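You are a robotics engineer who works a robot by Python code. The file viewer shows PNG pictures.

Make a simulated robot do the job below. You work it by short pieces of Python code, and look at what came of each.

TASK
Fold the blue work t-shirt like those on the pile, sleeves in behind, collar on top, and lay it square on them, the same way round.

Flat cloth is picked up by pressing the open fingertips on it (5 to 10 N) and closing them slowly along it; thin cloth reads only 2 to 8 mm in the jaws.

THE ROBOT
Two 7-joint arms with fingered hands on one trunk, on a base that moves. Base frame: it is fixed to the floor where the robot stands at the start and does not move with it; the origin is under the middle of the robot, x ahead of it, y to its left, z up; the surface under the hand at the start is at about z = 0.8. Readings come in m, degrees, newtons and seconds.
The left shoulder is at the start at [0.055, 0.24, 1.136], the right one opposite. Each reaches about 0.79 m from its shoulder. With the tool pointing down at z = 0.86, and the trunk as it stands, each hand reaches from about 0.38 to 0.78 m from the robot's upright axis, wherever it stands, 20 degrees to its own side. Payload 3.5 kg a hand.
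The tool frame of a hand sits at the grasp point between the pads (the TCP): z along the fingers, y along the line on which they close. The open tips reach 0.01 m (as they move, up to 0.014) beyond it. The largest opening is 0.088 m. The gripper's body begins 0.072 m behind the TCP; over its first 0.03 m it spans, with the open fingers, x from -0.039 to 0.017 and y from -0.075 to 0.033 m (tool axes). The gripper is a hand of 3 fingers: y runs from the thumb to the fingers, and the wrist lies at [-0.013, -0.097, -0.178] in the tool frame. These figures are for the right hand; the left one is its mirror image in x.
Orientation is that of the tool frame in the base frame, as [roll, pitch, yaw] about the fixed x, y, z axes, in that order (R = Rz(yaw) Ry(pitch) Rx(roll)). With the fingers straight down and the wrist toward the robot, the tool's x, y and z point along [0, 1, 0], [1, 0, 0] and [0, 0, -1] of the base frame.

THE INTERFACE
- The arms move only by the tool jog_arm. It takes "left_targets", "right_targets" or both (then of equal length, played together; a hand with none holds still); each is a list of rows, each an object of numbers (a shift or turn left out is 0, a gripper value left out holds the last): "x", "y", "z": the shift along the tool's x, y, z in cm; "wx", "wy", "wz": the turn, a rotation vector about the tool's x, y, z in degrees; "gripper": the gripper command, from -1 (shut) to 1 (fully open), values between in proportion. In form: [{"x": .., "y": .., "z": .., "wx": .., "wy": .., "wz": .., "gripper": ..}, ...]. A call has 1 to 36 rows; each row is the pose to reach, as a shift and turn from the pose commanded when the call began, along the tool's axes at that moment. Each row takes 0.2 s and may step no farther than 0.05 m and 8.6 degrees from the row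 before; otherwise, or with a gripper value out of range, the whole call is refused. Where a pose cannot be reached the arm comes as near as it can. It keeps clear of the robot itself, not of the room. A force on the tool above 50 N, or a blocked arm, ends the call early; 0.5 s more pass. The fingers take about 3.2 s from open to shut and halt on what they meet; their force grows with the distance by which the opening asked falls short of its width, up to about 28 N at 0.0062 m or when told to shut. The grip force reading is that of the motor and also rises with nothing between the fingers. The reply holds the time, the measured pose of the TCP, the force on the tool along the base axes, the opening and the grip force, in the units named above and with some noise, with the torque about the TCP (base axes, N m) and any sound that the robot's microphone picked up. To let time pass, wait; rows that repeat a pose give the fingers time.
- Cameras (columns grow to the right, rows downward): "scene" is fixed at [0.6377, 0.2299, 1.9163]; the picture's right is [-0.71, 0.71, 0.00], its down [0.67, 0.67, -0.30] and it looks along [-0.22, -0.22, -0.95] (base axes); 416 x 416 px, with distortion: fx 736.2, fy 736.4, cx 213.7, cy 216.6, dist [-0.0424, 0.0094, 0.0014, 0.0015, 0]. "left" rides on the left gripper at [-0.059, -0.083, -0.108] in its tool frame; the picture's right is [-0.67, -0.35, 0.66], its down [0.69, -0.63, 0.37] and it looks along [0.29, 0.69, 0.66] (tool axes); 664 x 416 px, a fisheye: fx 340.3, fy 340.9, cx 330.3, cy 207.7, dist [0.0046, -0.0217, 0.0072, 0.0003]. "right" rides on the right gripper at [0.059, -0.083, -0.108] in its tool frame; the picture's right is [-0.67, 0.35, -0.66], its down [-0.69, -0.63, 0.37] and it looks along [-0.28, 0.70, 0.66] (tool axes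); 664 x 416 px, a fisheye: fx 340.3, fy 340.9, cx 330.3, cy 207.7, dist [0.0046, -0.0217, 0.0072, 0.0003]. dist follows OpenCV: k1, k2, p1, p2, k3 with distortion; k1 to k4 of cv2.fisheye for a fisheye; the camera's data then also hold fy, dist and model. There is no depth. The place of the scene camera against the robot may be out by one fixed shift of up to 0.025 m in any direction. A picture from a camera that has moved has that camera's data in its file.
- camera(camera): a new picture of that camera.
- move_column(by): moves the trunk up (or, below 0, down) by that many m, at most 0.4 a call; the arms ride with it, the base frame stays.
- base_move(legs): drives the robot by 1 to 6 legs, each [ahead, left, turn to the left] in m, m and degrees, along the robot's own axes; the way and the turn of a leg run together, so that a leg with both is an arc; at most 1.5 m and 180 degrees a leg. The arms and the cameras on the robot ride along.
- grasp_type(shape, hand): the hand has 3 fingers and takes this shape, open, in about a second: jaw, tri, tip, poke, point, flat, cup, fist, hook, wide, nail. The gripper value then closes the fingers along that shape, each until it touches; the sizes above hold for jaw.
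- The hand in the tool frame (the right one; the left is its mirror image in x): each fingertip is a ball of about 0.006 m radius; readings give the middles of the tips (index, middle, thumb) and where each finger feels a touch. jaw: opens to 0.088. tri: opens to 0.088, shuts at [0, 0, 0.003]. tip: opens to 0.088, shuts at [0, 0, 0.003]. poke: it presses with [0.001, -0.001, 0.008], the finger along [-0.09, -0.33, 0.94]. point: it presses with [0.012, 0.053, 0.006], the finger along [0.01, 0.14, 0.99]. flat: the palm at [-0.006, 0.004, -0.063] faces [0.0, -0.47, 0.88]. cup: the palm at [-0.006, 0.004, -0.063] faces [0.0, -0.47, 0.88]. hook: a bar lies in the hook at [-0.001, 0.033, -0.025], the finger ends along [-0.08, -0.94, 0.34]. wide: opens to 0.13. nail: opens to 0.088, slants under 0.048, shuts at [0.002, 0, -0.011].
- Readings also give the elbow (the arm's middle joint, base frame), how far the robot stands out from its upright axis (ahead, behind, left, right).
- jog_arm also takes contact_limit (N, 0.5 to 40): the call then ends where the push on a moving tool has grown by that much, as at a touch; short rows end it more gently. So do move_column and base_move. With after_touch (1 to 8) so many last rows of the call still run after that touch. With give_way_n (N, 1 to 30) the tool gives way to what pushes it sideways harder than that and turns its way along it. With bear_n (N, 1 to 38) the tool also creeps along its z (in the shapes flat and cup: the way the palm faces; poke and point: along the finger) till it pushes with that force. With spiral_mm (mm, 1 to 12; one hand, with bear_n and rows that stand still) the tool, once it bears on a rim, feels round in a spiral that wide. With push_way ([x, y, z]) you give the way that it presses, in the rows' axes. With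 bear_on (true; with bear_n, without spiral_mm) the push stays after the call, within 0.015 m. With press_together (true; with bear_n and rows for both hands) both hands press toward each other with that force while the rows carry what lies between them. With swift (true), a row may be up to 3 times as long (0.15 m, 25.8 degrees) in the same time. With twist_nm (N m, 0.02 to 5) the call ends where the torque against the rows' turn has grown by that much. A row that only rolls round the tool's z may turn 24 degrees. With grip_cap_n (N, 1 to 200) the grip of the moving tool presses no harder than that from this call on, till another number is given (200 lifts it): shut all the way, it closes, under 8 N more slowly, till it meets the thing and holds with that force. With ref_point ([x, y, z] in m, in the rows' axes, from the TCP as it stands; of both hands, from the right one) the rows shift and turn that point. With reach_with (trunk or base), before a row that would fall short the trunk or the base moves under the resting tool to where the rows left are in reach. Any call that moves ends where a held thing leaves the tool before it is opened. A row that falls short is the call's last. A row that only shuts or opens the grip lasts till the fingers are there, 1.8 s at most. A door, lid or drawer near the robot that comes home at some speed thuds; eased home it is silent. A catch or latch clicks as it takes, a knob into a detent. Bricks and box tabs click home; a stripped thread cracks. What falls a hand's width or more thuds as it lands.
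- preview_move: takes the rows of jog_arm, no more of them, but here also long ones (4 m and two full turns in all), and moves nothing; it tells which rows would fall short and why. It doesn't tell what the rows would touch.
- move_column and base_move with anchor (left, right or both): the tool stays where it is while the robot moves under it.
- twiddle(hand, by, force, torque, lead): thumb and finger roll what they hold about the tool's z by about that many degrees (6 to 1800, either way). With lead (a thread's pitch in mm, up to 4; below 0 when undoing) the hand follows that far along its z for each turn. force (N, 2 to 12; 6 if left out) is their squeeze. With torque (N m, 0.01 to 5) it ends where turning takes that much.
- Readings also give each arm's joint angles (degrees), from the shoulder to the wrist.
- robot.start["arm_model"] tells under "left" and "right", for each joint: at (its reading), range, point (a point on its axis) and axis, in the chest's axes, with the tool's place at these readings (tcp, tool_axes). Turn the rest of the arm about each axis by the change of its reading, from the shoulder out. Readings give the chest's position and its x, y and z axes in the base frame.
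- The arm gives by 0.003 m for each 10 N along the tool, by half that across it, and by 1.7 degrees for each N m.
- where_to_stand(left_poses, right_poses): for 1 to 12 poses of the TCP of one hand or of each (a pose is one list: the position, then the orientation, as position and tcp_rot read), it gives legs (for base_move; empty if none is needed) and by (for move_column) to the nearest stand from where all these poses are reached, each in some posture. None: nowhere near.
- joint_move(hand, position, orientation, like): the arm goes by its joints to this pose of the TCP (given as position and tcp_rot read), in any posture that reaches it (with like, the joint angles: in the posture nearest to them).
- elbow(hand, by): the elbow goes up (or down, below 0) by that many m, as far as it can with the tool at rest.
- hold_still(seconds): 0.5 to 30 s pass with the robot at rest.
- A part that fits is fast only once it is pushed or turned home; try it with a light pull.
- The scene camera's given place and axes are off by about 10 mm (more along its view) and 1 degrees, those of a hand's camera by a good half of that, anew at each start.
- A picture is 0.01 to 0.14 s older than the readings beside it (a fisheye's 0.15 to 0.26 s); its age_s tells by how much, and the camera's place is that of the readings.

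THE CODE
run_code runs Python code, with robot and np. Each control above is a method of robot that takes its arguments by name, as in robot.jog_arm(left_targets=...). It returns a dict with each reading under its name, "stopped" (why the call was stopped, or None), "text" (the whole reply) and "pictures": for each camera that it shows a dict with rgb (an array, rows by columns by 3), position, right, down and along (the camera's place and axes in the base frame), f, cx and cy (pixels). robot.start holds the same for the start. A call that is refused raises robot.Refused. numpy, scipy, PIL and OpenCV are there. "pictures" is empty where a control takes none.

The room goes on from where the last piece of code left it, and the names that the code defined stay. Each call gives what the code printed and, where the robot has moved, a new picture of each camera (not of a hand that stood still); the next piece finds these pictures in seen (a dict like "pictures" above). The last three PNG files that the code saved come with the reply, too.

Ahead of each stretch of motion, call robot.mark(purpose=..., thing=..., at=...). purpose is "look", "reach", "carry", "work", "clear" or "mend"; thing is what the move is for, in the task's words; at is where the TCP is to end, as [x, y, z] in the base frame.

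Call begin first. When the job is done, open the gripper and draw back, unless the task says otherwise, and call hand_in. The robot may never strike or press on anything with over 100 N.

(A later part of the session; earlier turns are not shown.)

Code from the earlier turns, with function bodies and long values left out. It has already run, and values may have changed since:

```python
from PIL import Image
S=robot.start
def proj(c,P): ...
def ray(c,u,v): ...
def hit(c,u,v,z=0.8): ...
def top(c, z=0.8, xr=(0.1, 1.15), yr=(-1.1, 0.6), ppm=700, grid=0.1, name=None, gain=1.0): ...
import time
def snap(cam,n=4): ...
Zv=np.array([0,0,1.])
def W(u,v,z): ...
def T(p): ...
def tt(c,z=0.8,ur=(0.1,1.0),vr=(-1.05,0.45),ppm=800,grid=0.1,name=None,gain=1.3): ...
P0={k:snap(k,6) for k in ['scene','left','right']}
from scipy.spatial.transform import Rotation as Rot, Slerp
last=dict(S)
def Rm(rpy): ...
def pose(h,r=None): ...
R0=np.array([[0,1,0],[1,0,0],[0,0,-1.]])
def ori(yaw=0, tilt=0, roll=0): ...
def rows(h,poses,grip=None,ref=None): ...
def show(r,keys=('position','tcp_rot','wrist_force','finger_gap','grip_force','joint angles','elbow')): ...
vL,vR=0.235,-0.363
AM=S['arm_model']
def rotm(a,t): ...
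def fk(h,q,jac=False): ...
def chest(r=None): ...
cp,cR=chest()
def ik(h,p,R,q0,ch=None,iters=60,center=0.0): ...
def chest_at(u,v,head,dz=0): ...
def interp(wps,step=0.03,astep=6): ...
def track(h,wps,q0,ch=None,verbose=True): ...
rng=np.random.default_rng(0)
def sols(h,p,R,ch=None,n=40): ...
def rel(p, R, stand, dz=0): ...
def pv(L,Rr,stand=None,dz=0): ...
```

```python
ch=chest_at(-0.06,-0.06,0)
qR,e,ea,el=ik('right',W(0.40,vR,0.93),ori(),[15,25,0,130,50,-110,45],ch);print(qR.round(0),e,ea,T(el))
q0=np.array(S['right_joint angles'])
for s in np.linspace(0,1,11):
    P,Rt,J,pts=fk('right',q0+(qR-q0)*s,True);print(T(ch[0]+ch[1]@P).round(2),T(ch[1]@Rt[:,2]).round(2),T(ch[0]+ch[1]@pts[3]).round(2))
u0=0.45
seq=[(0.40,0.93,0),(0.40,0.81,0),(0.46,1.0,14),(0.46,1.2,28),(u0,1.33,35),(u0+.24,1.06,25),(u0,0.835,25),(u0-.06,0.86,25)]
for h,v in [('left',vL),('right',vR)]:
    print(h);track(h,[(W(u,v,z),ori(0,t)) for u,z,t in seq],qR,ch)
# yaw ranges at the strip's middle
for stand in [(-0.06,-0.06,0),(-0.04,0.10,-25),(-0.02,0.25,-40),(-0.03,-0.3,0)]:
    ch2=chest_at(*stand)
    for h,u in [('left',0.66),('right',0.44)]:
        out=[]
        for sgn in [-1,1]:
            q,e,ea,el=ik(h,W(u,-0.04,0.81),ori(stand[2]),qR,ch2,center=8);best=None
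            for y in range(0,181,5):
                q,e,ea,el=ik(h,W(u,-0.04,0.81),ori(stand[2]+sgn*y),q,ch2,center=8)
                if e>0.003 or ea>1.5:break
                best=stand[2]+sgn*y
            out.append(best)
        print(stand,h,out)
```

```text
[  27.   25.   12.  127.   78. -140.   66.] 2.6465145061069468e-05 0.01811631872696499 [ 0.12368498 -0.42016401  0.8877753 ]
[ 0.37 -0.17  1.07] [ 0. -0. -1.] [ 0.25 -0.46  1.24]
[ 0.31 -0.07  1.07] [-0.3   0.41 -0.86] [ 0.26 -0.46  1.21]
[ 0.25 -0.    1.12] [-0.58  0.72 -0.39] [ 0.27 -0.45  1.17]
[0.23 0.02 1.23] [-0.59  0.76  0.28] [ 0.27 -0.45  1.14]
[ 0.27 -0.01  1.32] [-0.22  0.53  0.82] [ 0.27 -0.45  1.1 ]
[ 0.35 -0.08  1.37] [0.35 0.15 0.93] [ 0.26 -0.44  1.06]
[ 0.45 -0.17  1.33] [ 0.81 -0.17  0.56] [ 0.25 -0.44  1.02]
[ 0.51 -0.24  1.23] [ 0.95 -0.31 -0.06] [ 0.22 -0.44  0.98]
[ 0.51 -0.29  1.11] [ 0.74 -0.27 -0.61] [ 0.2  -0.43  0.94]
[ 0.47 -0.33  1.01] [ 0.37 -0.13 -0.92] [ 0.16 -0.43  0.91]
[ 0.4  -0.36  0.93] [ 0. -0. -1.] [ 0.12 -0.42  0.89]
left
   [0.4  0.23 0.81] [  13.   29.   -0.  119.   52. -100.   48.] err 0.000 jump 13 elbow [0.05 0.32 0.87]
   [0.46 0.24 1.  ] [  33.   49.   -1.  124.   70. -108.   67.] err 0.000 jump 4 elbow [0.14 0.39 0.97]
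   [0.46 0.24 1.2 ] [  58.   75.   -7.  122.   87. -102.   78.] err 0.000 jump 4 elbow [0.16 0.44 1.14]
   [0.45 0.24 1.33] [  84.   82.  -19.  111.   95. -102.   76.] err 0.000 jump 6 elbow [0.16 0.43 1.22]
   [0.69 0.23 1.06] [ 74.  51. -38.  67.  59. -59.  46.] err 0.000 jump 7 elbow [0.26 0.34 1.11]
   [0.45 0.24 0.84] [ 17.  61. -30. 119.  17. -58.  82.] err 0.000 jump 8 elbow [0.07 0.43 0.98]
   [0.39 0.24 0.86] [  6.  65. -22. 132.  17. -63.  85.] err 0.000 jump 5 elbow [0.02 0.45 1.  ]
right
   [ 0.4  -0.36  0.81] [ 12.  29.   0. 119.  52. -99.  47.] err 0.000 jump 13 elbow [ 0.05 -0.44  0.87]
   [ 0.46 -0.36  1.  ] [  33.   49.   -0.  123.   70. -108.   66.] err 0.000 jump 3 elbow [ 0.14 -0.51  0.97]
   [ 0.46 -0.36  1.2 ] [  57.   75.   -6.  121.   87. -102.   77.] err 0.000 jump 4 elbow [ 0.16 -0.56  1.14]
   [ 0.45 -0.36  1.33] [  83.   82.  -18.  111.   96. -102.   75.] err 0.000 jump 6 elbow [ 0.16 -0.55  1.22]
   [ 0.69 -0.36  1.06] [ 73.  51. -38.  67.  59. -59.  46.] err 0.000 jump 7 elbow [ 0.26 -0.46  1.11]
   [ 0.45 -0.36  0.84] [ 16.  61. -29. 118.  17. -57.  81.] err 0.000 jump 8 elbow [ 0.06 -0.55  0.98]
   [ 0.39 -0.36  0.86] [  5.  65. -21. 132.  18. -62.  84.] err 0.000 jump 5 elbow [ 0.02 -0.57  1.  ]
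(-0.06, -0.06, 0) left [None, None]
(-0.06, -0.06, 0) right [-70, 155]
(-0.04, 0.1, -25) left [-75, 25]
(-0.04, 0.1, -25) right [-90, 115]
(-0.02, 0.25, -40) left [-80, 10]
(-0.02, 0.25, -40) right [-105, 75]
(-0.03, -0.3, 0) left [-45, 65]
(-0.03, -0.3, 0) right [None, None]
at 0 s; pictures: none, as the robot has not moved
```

```python
for su,u0 in [(-0.14,0.33),(-0.18,0.33),(-0.18,0.30),(-0.22,0.30)]:
    for tl in [10,25]:
        tilt=35
        seq=[(0.40,0.9,0),(0.40,0.81,0),(0.40,0.9,tilt*.15),(0.39,1.0,tilt*.4),(0.37,1.1,tilt*.6),(0.35,1.2,tilt*.8),(u0,1.33,tilt),(u0+.12,1.18,tilt*.8),(u0+.24,1.06,tl),(u0+.12,0.95,tl),(u0,0.835,tl),(u0-.06,0.86,tl)]
        print(su,u0,tl,pv([(W(u,vL,z),ori(0,t)) for u,z,t in seq],[(W(u,vR,z),ori(0,t)) for u,z,t in seq],(su,-0.06,0),0))
qB=np.array(S['right_joint angles']);qA=np.array([15,25,0,130,50,-110,45.])
for stand in [(-0.12,-0.06,0),(-0.10,0.10,-25),(-0.06,0.25,-45),(-0.03,0.33,-55)]:
    ch2=chest_at(*stand)
    for h,u,qq,nm in [('left',0.55,qA,'A'),('right',0.34,qA,'A'),('right',0.34,qB,'B')]:
        out=[]
        for sgn in [-1,1]:
            q,e,ea,el=ik(h,W(u,-0.04,0.81),ori(stand[2]),qq,ch2,center=8);best=None
            for y in range(0,181,5):
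                q,e,ea,el=ik(h,W(u,-0.04,0.81),ori(stand[2]+sgn*y),q,ch2,center=8)
                if e>0.003 or ea>1.5:break
                best=stand[2]+sgn*y
            out.append(best)
        print(stand,h,nm,out)
```

```text
-0.14 0.33 10 right hand would fall short: row 11, 12 (row 11: joint 5 at its end (1 is at the shoulder); short by 0.067 m and 0.0 degrees; another posture of the arm reaches the last pose; with reach_with the robot looks for a place from which the rows are in reach)
-0.14 0.33 25 right hand would fall short: row 10, 11, 12 (row 10: joint 5 at its end (1 is at the shoulder); short by 0.047 m and 0.0 degrees; another posture of the arm reaches the last pose; with reach_with the robot looks for a place from which the rows are in reach)
-0.18 0.33 10 right hand would fall short: row 11, 12 (row 11: joint 5 at its end (1 is at the shoulder); short by 0.042 m and 0.0 degrees; another posture of the arm reaches the last pose; with reach_with the robot looks for a place from which the rows are in reach)
-0.18 0.33 25 right hand would fall short: row 10, 11, 12 (row 10: joint 5 at its end (1 is at the shoulder); short by 0.025 m and 0.0 degrees; another posture of the arm reaches the last pose; with reach_with the robot looks for a place from which the rows are in reach)
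-0.18 0.3 10 right hand would fall short: row 11, 12 (row 11: joint 5 at its end (1 is at the shoulder); short by 0.061 m and 0.0 degrees; another posture of the arm reaches the last pose; with reach_with the robot looks for a place from which the rows are in reach)
-0.18 0.3 25 right hand would fall short: row 10, 11, 12 (row 10: joint 5 at its end (1 is at the shoulder); short by 0.04 m and 0.0 degrees; another posture of the arm reaches the last pose; with reach_with the robot looks for a place from which the rows are in reach)
-0.22 0.3 10 right hand would fall short: row 9, 11, 12 (row 9: joint 7 at its end (1 is at the shoulder); short by 0.007 m and 1.0 degrees; another posture of the arm reaches the last pose; with reach_with the robot looks for a place from which the rows are in reach)
-0.22 0.3 25 right hand would fall short: row 10, 11, 12 (row 10: joint 5 at its end (1 is at the shoulder); short by 0.018 m and 0.0 degrees; another posture of the arm reaches the last pose; with reach_with the robot looks for a place from which the rows are in reach)
(-0.12, -0.06, 0) left A [-55, 30]
(-0.12, -0.06, 0) right A [-65, 180]
(-0.12, -0.06, 0) right B [-180, 180]
(-0.1, 0.1, -25) left A [-100, 50]
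(-0.1, 0.1, -25) right A [-85, 150]
(-0.1, 0.1, -25) right B [-140, 150]
(-0.06, 0.25, -45) left A [-125, 50]
(-0.06, 0.25, -45) right A [-110, 100]
(-0.06, 0.25, -45) right B [-130, 100]
(-0.03, 0.33, -55) left A [-130, 40]
(-0.03, 0.33, -55) right A [-120, 70]
(-0.03, 0.33, -55) right B [-120, 10]
at 0 s; pictures: scene
```

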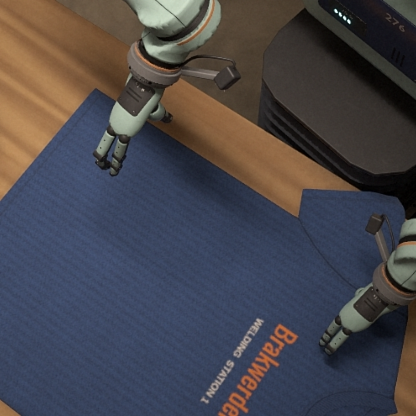

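```python
robot.mark(purpose="reach",thing="blue work t-shirt",at=W(0.40,vL,0.81).tolist())
t0=time.time()
last=robot.base_move(legs=[[-0.148,-0.075,9.9]],anchor="left")
print(last['text'],time.time()-t0)
```

```text
t: 4.0
left_position: [0.3673, 0.2383, 0.8374]
left_tcp_rot: [180.0, 0.2, 89.8]
left_wrist_force: [-1.2, 0.9, -0.5]
left_ft_torque: [-0.23, -0.19, -0.05]
left_finger_gap: 0.0876
left_grip_force: 0.1
left_shape: jaw
left_fingertips: [[-0.0048, 0.0484, 0.0019], [0.0083, 0.051, 0.0035], [-0.0007, -0.05, 0.001]]
left_joint angles: [31.3, 23.3, -3.9, 102.8, 54.3, -101.7, 40.0]
left_elbow: [0.011, 0.282, 0.892]
right_position: [0.3091, -0.1157, 1.0642]
right_tcp_rot: [-179.9, 0.1, 99.8]
right_wrist_force: [-1.0, 0.1, -0.9]
right_ft_torque: [0.18, -0.2, -0.16]
right_finger_gap: 0.0877
right_grip_force: 0.0
right_shape: jaw
right_fingertips: [[0.0053, 0.0488, 0.0027], [-0.0088, 0.0505, 0.0031], [-0.0001, -0.0502, 0.001]]
right_joint angles: [104.3, 63.1, -70.4, 130.5, -142.2, 107.7, -123.0]
right_elbow: [0.236, -0.432, 1.245]
trunk travel left (down, up): [-0.218, 0.236]
robot x, y, heading: [-0.1403, -0.0871, 9.6]
stands out: [0.62, 0.25, 0.41, 0.46]
chest position: [-0.1214, -0.0845, 1.1411]
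chest axes: [[0.9745, 0.166, -0.151], [-0.168, 0.9858, -0.0003], [0.1488, 0.0257, 0.9885]] 2.3032314777374268
at 4 s; pictures: scene, right, left
```

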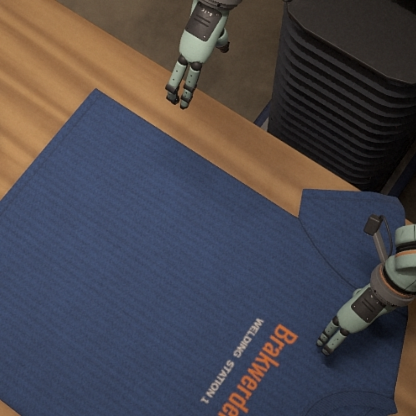

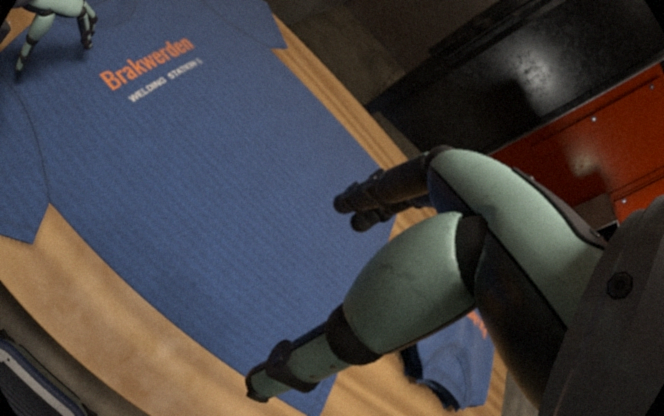

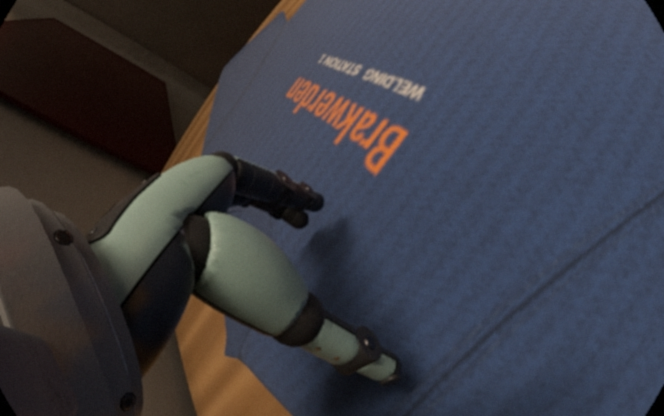

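```python
P1={k:snap(k,6) for k in ['right']}
ims=[]
for z in [0.83,0.85]:
    row=[np.array(tt(c,z=z,ur=(0.3,0.8),vr=(-0.92,-0.42),ppm=1100,grid=0.05,gain=1.5)) for c in [P0['right'],P1['right']]]
    ims.append(np.hstack(row))
Image.fromarray(np.vstack(ims)).save('a.png')
tt(P1['right'],name='b.png')
```

```text
at 4 s; pictures: a.png, b.png
```

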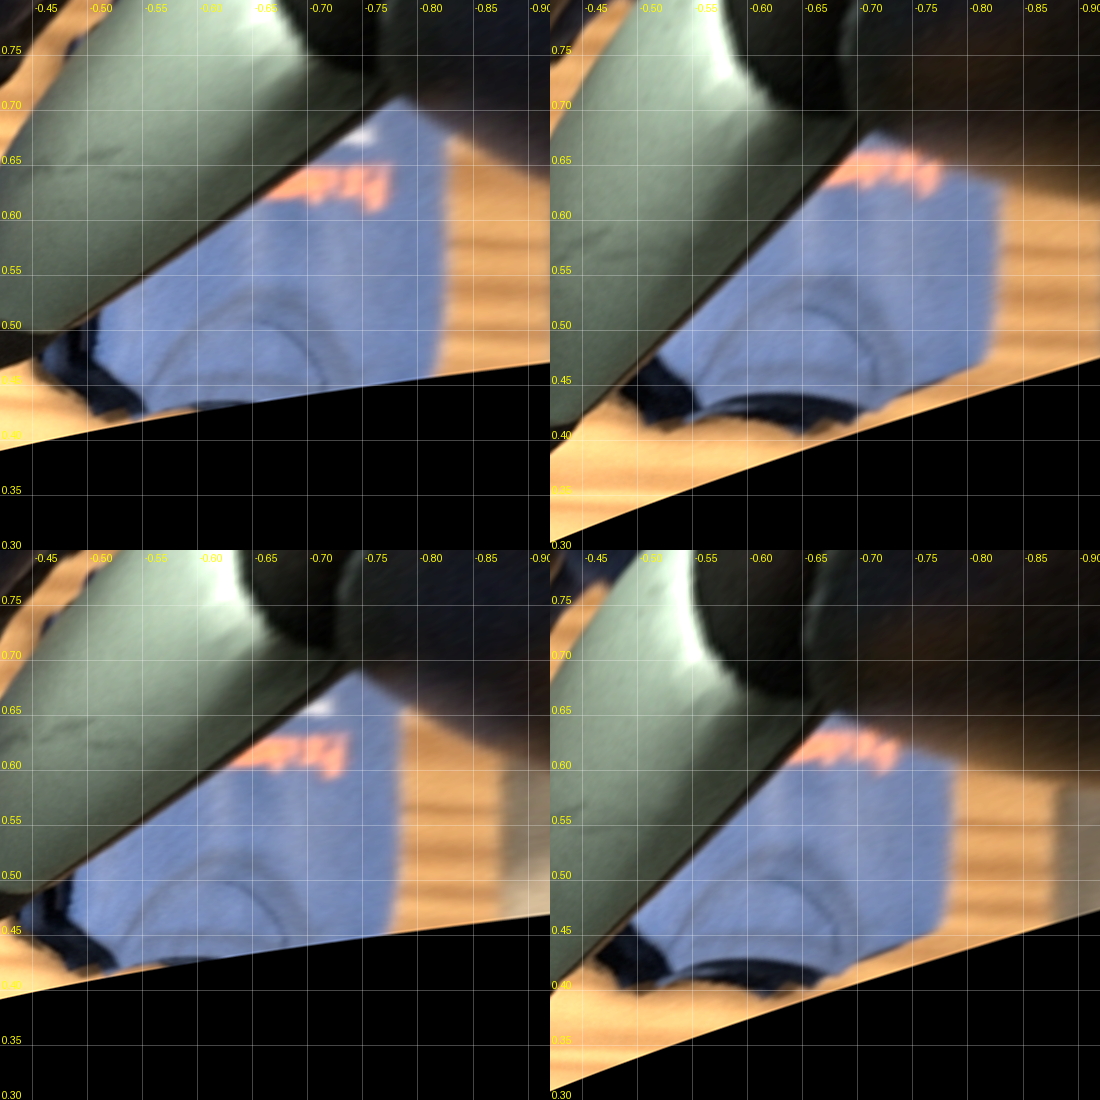

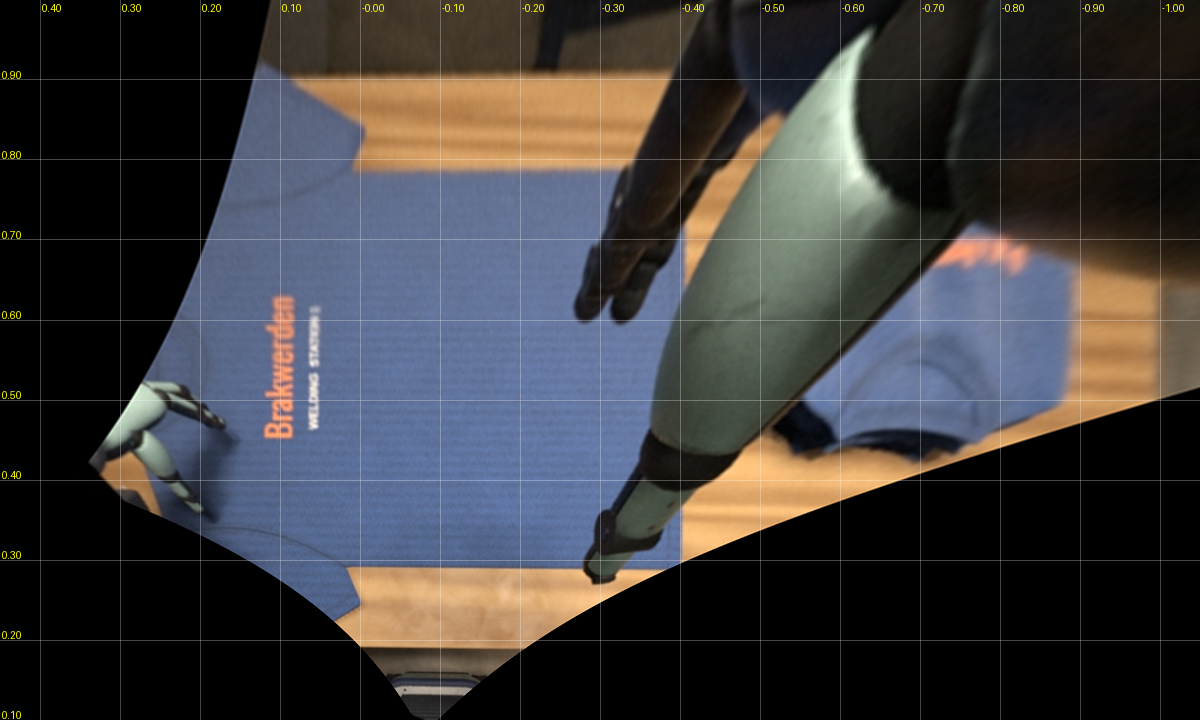

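```python
uF=0.398
def rpy(R): return Rot.from_matrix(R).as_euler('xyz',degrees=True).tolist()
tgt=W(uF,vR,0.93)
qR,e,ea,el=ik('right',tgt,ori(),[35,30,-4,110,60,-105,50]);print(qR.round(0),e,ea,T(el))
robot.mark(purpose="reach",thing="hem of the blue work t-shirt",at=W(uF,vR,0.81).tolist())
try:
    last=robot.joint_move(hand="right",position=tgt.tolist(),orientation=rpy(ori()),like=qR.tolist())
    show(last)
except robot.Refused as ex: print('refused',ex)
```

```text
[  38.   34.    1.  107.   69. -118.   58.] 6.50511780159965e-05 0.0017830913648533135 [ 0.08288643 -0.45018024  0.93625663]
t 9.1 stopped None
left uvz [0.4027 0.1705 0.8377] {'tcp_rot': [180.0, 0.1, 89.8], 'wrist_force': [-0.8, 0.5, -1.0], 'finger_gap': 0.0876, 'grip_force': 0.0, 'joint angles': [31.2, 23.3, -3.9, 102.8, 54.2, -101.7, 40.0], 'elbow': [0.011, 0.282, 0.892]} Fuv [-0.7  0.6 -1. ]
right uvz [ 0.3985 -0.3628  0.9303] {'tcp_rot': [-180.0, -0.1, 99.8], 'wrist_force': [0.3, -0.1, -0.4], 'finger_gap': 0.0877, 'grip_force': 0.2, 'joint angles': [37.6, 36.1, -0.4, 107.7, 70.5, -117.9, 59.5], 'elbow': [0.159, -0.436, 0.941]} Fuv [ 0.3 -0.2 -0.4]
at 9 s; pictures: scene, right
```

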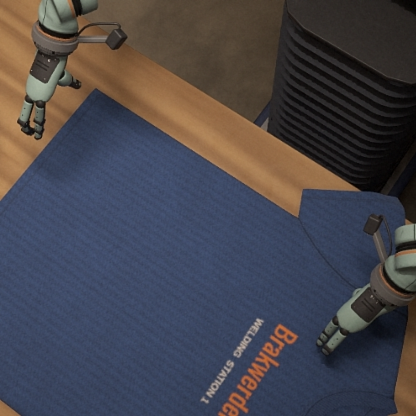

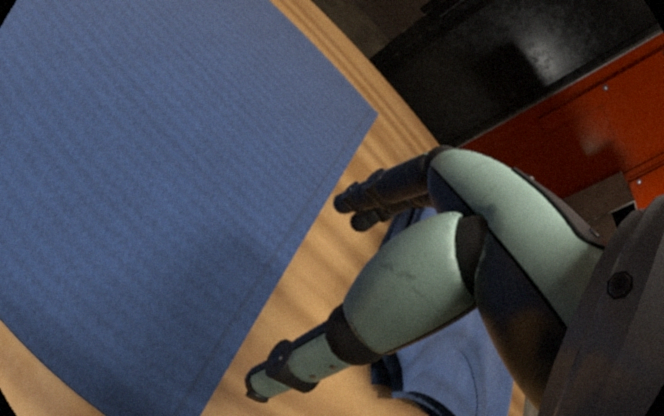

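```python
P2={k:snap(k,4) for k in ['right']}
tt(P2['right'],ur=(0.2,0.95),vr=(-0.9,0.0),ppm=1100,grid=0.05,name='a.png')
tt(P2['right'],z=0.852,ur=(0.3,0.85),vr=(-0.9,-0.35),ppm=1300,grid=0.05,name='b.png',gain=1.6)
```

```text
at 9 s; pictures: a.png, b.png
```

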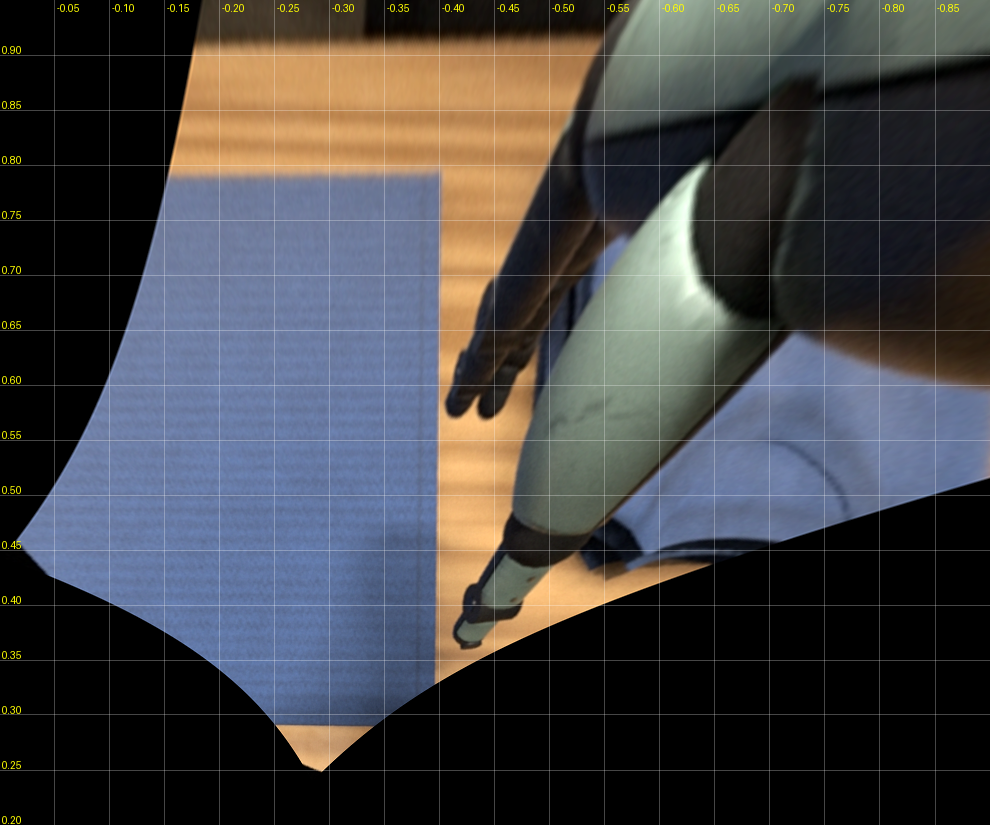

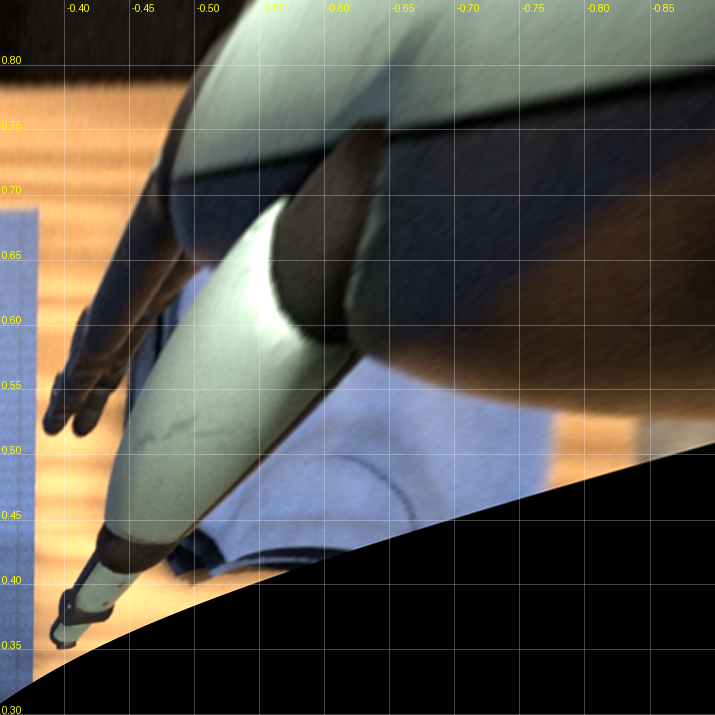

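```python
def ease(n,a=0.25):
    # trapezoid-like progress, n samples ending at 1
    t=np.linspace(0,1,401);v=np.minimum(1,np.minimum(t,1-t)/a+0.08) if a>0 else np.ones_like(t)
    s=np.r_[0,np.cumsum((v[1:]+v[:-1])/2)];s/=s[-1]
    return np.interp(np.arange(1,n+1)/n,t,s)
def line(a,b,n,e=0.25):
    rv=Rot.from_matrix(b[1]@a[1].T).as_rotvec()
    return [(a[0]+(b[0]-a[0])*s,Rot.from_rotvec(rv*s).as_matrix()@a[1]) for s in ease(n,e)]
def jog(L=None,R=None,gl=None,gr=None,**kw):
    global last
    a={}
    if L is not None:a['left_targets']=rows('left',L,gl)
    if R is not None:a['right_targets']=rows('right',R,gr)
    t0=time.time()
    last=robot.jog_arm(**a,**kw)
    show(last);print('wall',round(time.time()-t0,1))
    ex=[l for l in last['text'].split('\n') if not l.startswith(('left_','right_','t:','trunk','robot x','stands','chest'))]
    if ex:print('\n'.join(ex))
    return last
vL,vR=0.238,-0.367
n=8
g=np.linspace(1,0.4,n+1)[1:]
robot.mark(purpose="reach",thing="shoulder and hem of the blue work t-shirt",at=W(uF,vL,0.81).tolist())
jog(line(pose('left'),(W(uF,vL,0.822),ori()),n),line(pose('right'),(W(uF,vR,0.822),ori()),n),g,g)
print(last['left_fingertips'],last['right_fingertips'])
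```

```text
t 11.7 stopped None
left uvz [0.3973 0.2384 0.8235] {'tcp_rot': [-179.9, 0.2, 100.1], 'wrist_force': [0.1, -0.4, -0.1], 'finger_gap': 0.0607, 'grip_force': 0.1, 'joint angles': [26.9, 26.5, 1.4, 101.9, 51.4, -98.6, 42.0], 'elbow': [-0.014, 0.3, 0.89]} Fuv [ 0.  -0.4 -0.1]
right uvz [ 0.3975 -0.3674  0.8216] {'tcp_rot': [-179.8, -0.1, 100.3], 'wrist_force': [0.2, 1.4, -0.5], 'finger_gap': 0.0622, 'grip_force': 0.1, 'joint angles': [27.7, 32.7, -4.5, 100.8, 54.1, -94.3, 45.3], 'elbow': [0.114, -0.437, 0.906]} Fuv [ 0.4  1.3 -0.5]
wall 4.2
left joints allow a turn about the tool's z of: [150.0, -140.0]
right joints allow a turn about the tool's z of: [140.0, -140.0]
[[-0.0049, 0.0372, 0.0023], [0.0087, 0.0362, 0.0035], [0.0001, -0.0374, 0.003]] [[0.0052, 0.0372, 0.0038], [-0.0092, 0.0363, 0.0033], [-0.0001, -0.0384, 0.0032]]
at 12 s; pictures: scene, right, left
```

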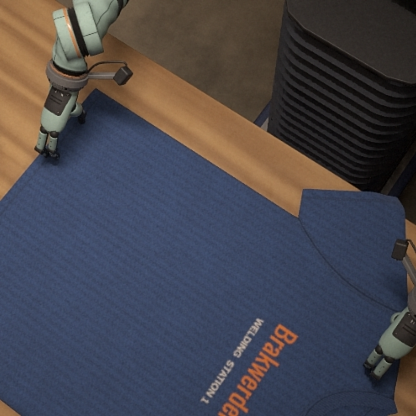

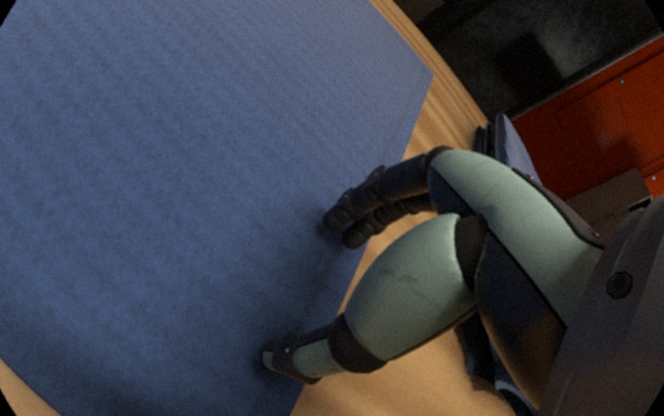

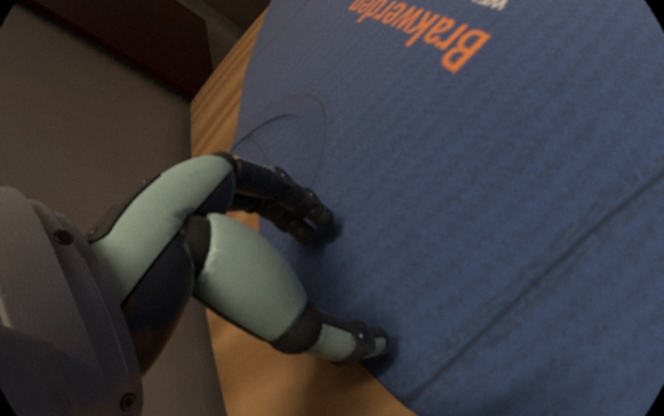

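```python
robot.mark(purpose="work",thing="pinch the blue work t-shirt at shoulder and hem",at=W(uF,vL,0.81).tolist())
gs=[0.4]*8+[0.2,0.0,-0.2,-0.4,-0.6,-0.8,-1,-1,-1]
dz=[0.4,0.7]+[0.7]*(len(gs)-2)
rw=[dict(z=d,gripper=g) for d,g in zip(dz,gs)]
t0=time.time()
last=robot.jog_arm(left_targets=rw,right_targets=rw,bear_n=7)
print(last['text'],time.time()-t0)
```

```text
t: 17.8
left_position: [0.3494, 0.3036, 0.811]
left_tcp_rot: [179.8, 0.3, 100.0]
left_wrist_force: [-0.1, -0.5, 7.3]
left_mean force: [-0.27, -0.21, 6.01]
left_ft_torque: [0.06, -0.03, 0.07]
left_finger_gap: 0.007
left_grip_force: 28.4
left_shape: jaw
left_fingertips: [[-0.0045, 0.0098, 0.0022], [0.008, 0.0083, 0.0017], [-0.0023, -0.004, 0.0001]]
left_joint angles: [26.0, 26.3, 0.6, 100.5, 49.6, -95.2, 40.5]
left_elbow: [-0.0191, 0.299, 0.888]
right_position: [0.4557, -0.2919, 0.8117]
right_tcp_rot: [179.9, -0.2, 100.3]
right_wrist_force: [1.7, 1.2, 7.1]
right_mean force: [0.63, 1.48, 6.77]
right_ft_torque: [0.27, -0.06, -0.14]
right_finger_gap: 0.0048
right_grip_force: 28.0
right_shape: jaw
right_fingertips: [[0.0049, 0.007, 0.0023], [-0.0093, 0.0061, 0.0033], [0.0006, -0.0095, 0.0007]]
right_joint angles: [27.2, 32.3, -5.1, 99.4, 52.5, -91.6, 43.9]
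right_elbow: [0.112, -0.436, 0.904]
left joints allow a turn about the tool's z of: [140.0, -140.0]
right joints allow a turn about the tool's z of: [140.0, -130.0]
trunk travel left (down, up): [-0.218, 0.236]
robot x, y, heading: [-0.1402, -0.0871, 9.6]
stands out: [0.59, 0.25, 0.43, 0.46]
chest position: [-0.1236, -0.0849, 1.1414]
chest axes: [[0.9749, 0.166, -0.1486], [-0.1679, 0.9858, -0.0003], [0.1465, 0.0252, 0.9889]] 126.361088514328
at 18 s; pictures: scene, right, left
```

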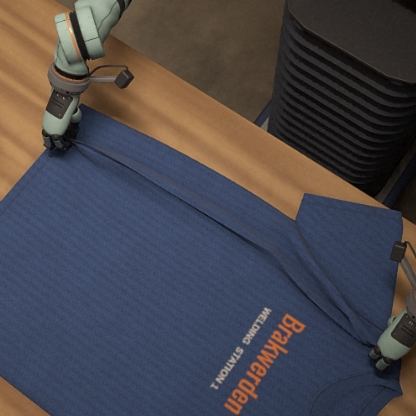

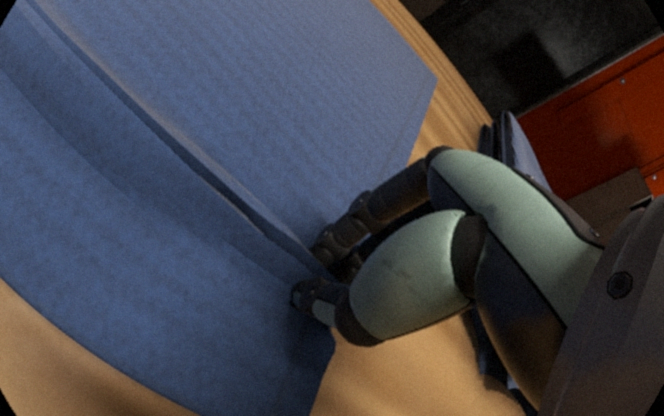

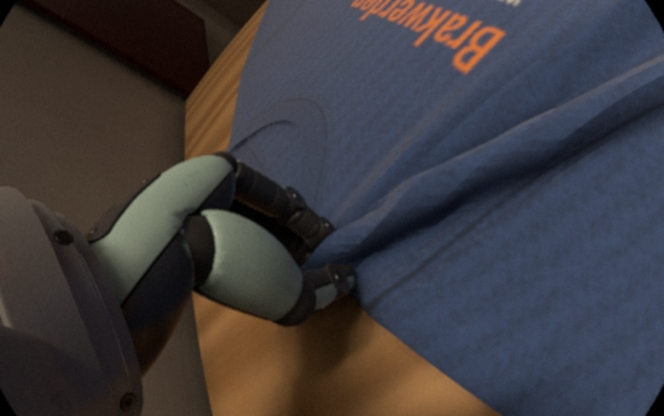

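```python
def big(c,name,s=2,gain=1.4,box=None):
    im=np.clip(c['rgb'].astype(float)*gain,0,255).astype(np.uint8)
    I=Image.fromarray(im)
    if box:I=I.crop(box)
    I.resize((int(I.width*s),int(I.height*s)),Image.LANCZOS).save(name)
P={k:snap(k,3) for k in ['scene','left','right']}
tt(P['scene'],ur=(0.1,0.85),vr=(-0.65,0.4),ppm=1200,grid=0.05,name='a.png',gain=1.6)
big(P['left'],'b.png',3,2.0,(200,100,560,400));big(P['right'],'c.png',3,1.8,(120,100,480,400))
```

```text
at 18 s; pictures: a.png, b.png, c.png
```

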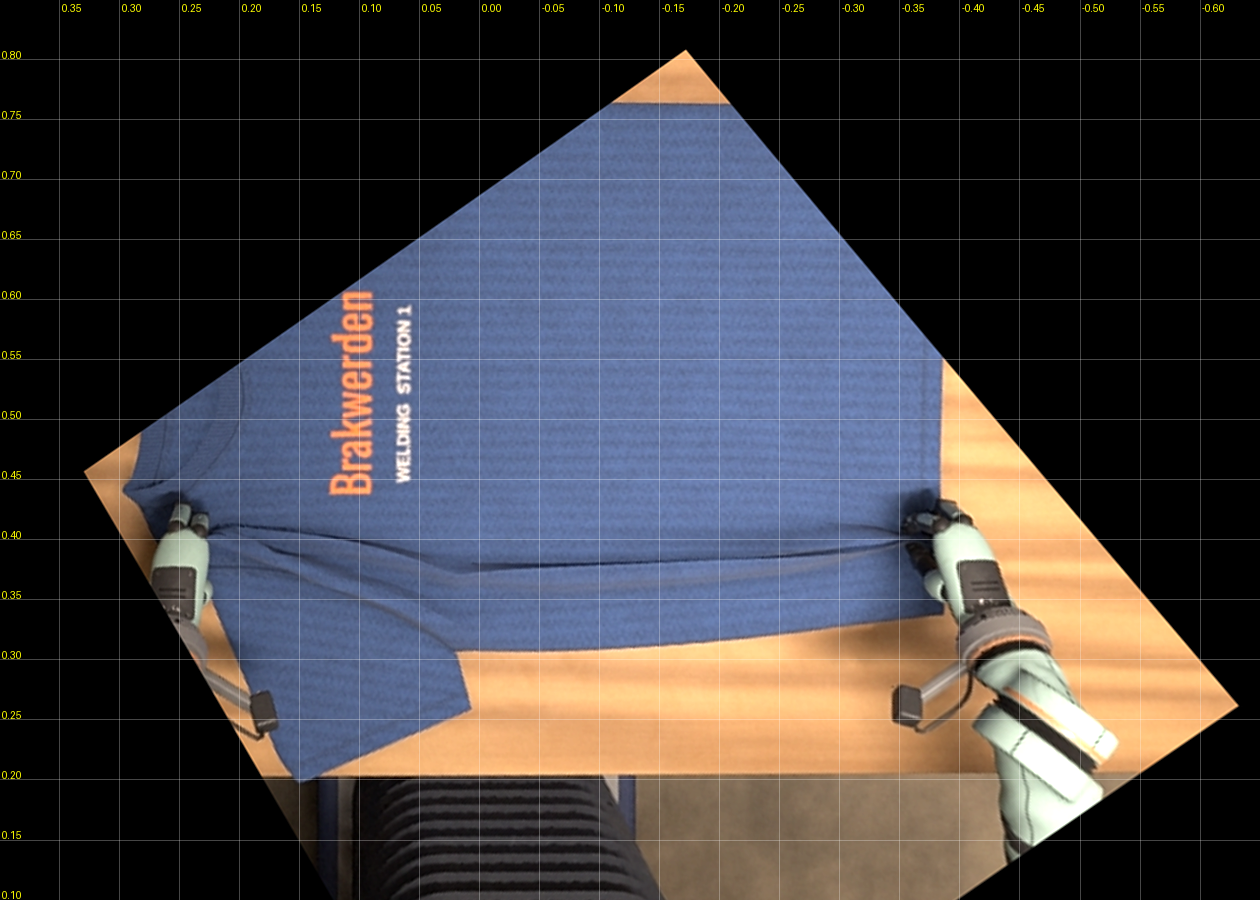

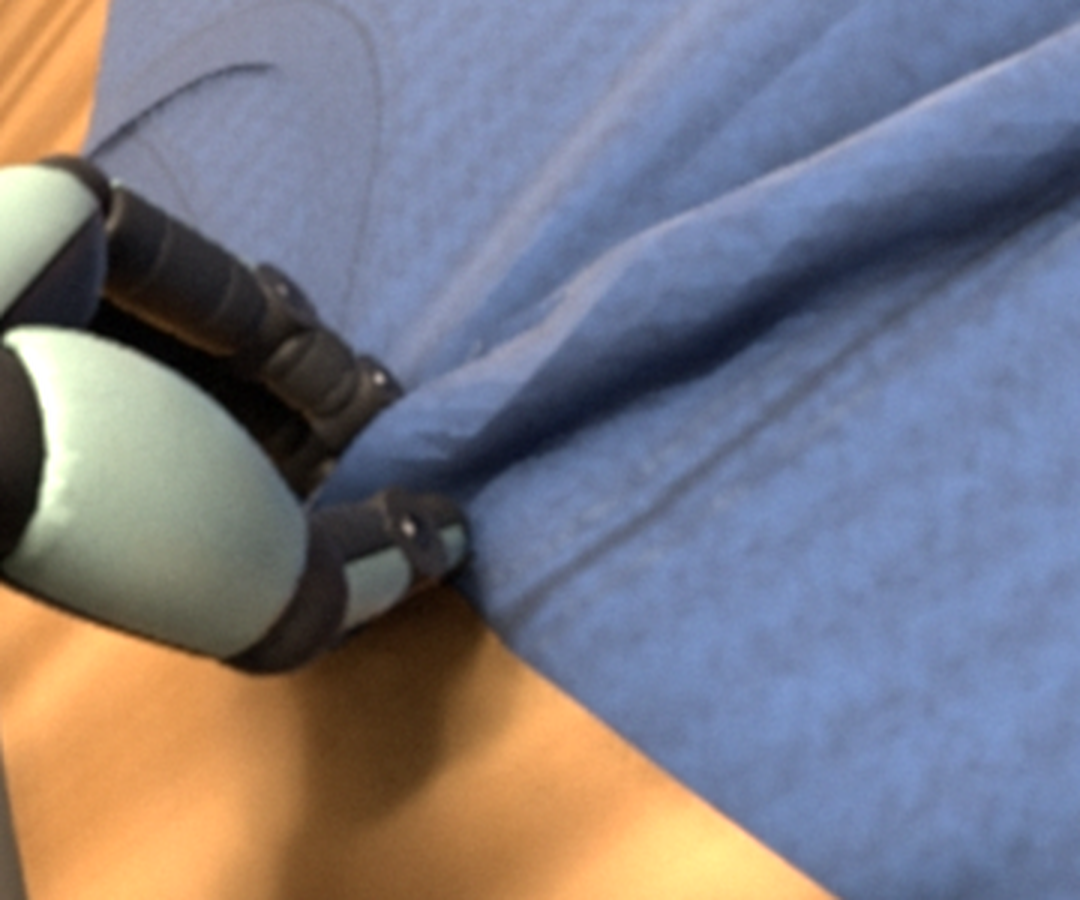

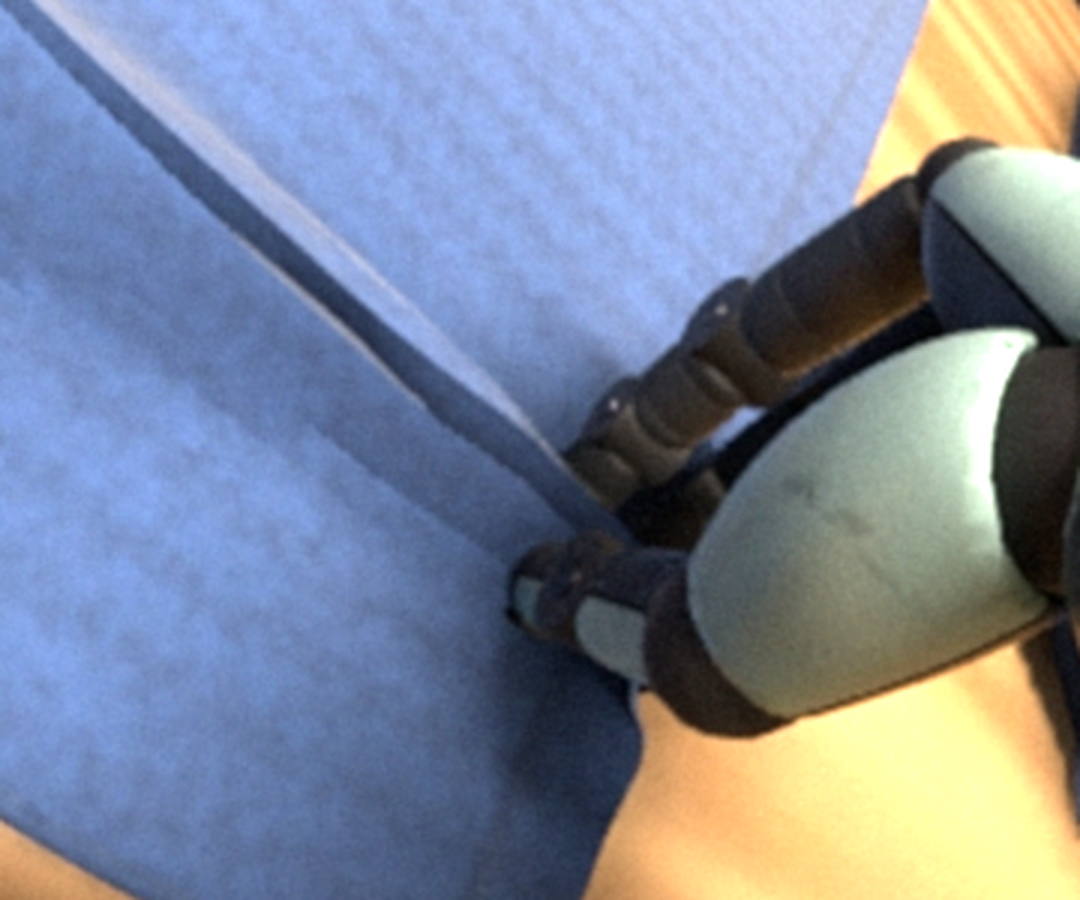

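```python
robot.mark(purpose="work",thing="fold the sleeves of the blue work t-shirt in behind",at=W(0.33,vL,1.34).tolist())
vL,vR=0.240,-0.369
n=10
jog(line(pose('left'),(W(0.40,vL,1.02),ori(0,12)),n),line(pose('right'),(W(0.40,vR,1.02),ori(0,12)),n))
```

```text
t 20.9 stopped None
left uvz [0.4016 0.2386 1.0168] {'tcp_rot': [168.2, -0.1, 99.8], 'wrist_force': [0.2, -0.7, -2.8], 'finger_gap': 0.0065, 'grip_force': 27.6, 'joint angles': [41.5, 32.3, 9.4, 116.3, 70.7, -125.6, 59.0], 'elbow': [0.048, 0.326, 0.945]} Fuv [ 0.1 -0.7 -2.8]
right uvz [ 0.4001 -0.3686  1.0168] {'tcp_rot': [168.4, 0.2, 100.1], 'wrist_force': [0.8, -0.3, -2.4], 'finger_gap': 0.0, 'grip_force': 28.5, 'joint angles': [40.9, 40.7, 3.8, 115.6, 73.1, -118.4, 62.2], 'elbow': [0.173, -0.452, 0.966]} Fuv [ 0.7 -0.4 -2.4]
wall 48.0
left joints allow a turn about the tool's z of: [130.0, -140.0]
right joints allow a turn about the tool's z of: [150.0, -130.0]
at 21 s; pictures: scene, right, left
```

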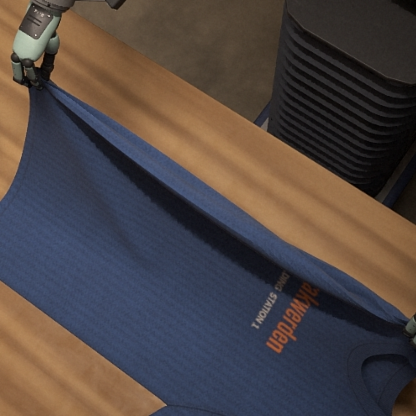

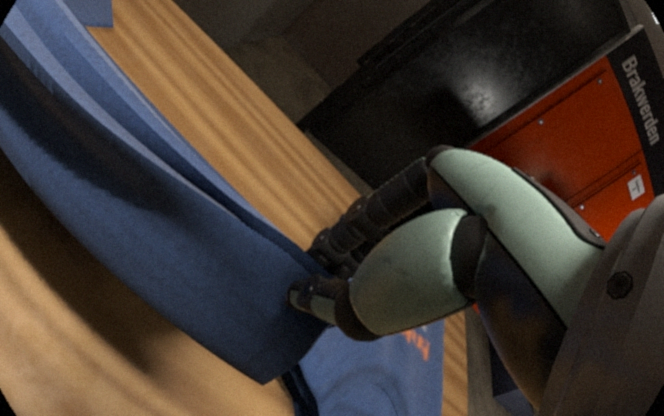

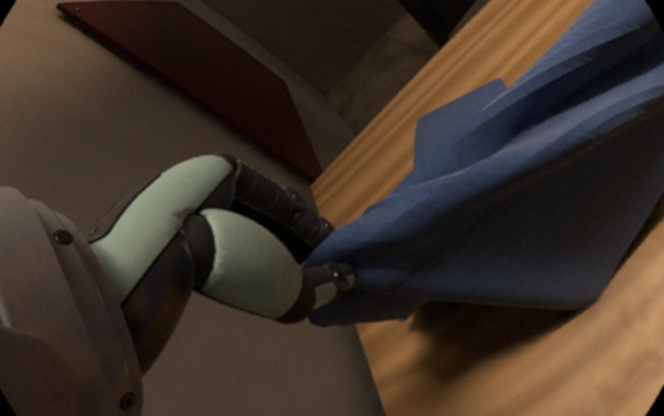

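```python
print(last['left_fingertips'],last['right_fingertips'])
P={k:snap(k,3) for k in ['scene','left','right']}
big(P['scene'],'a.png',2.5,1.7);big(P['left'],'b.png',2,2.2);big(P['right'],'c.png',2,2.0)
```

```text
[[-0.0039, 0.0101, 0.0026], [0.008, 0.0083, 0.0017], [-0.0017, -0.0049, 0.001]] [[0.0049, 0.0063, 0.0047], [-0.0078, 0.0055, 0.0032], [0.0015, -0.0095, 0.002]]
at 22 s; pictures: a.png, b.png, c.png
```

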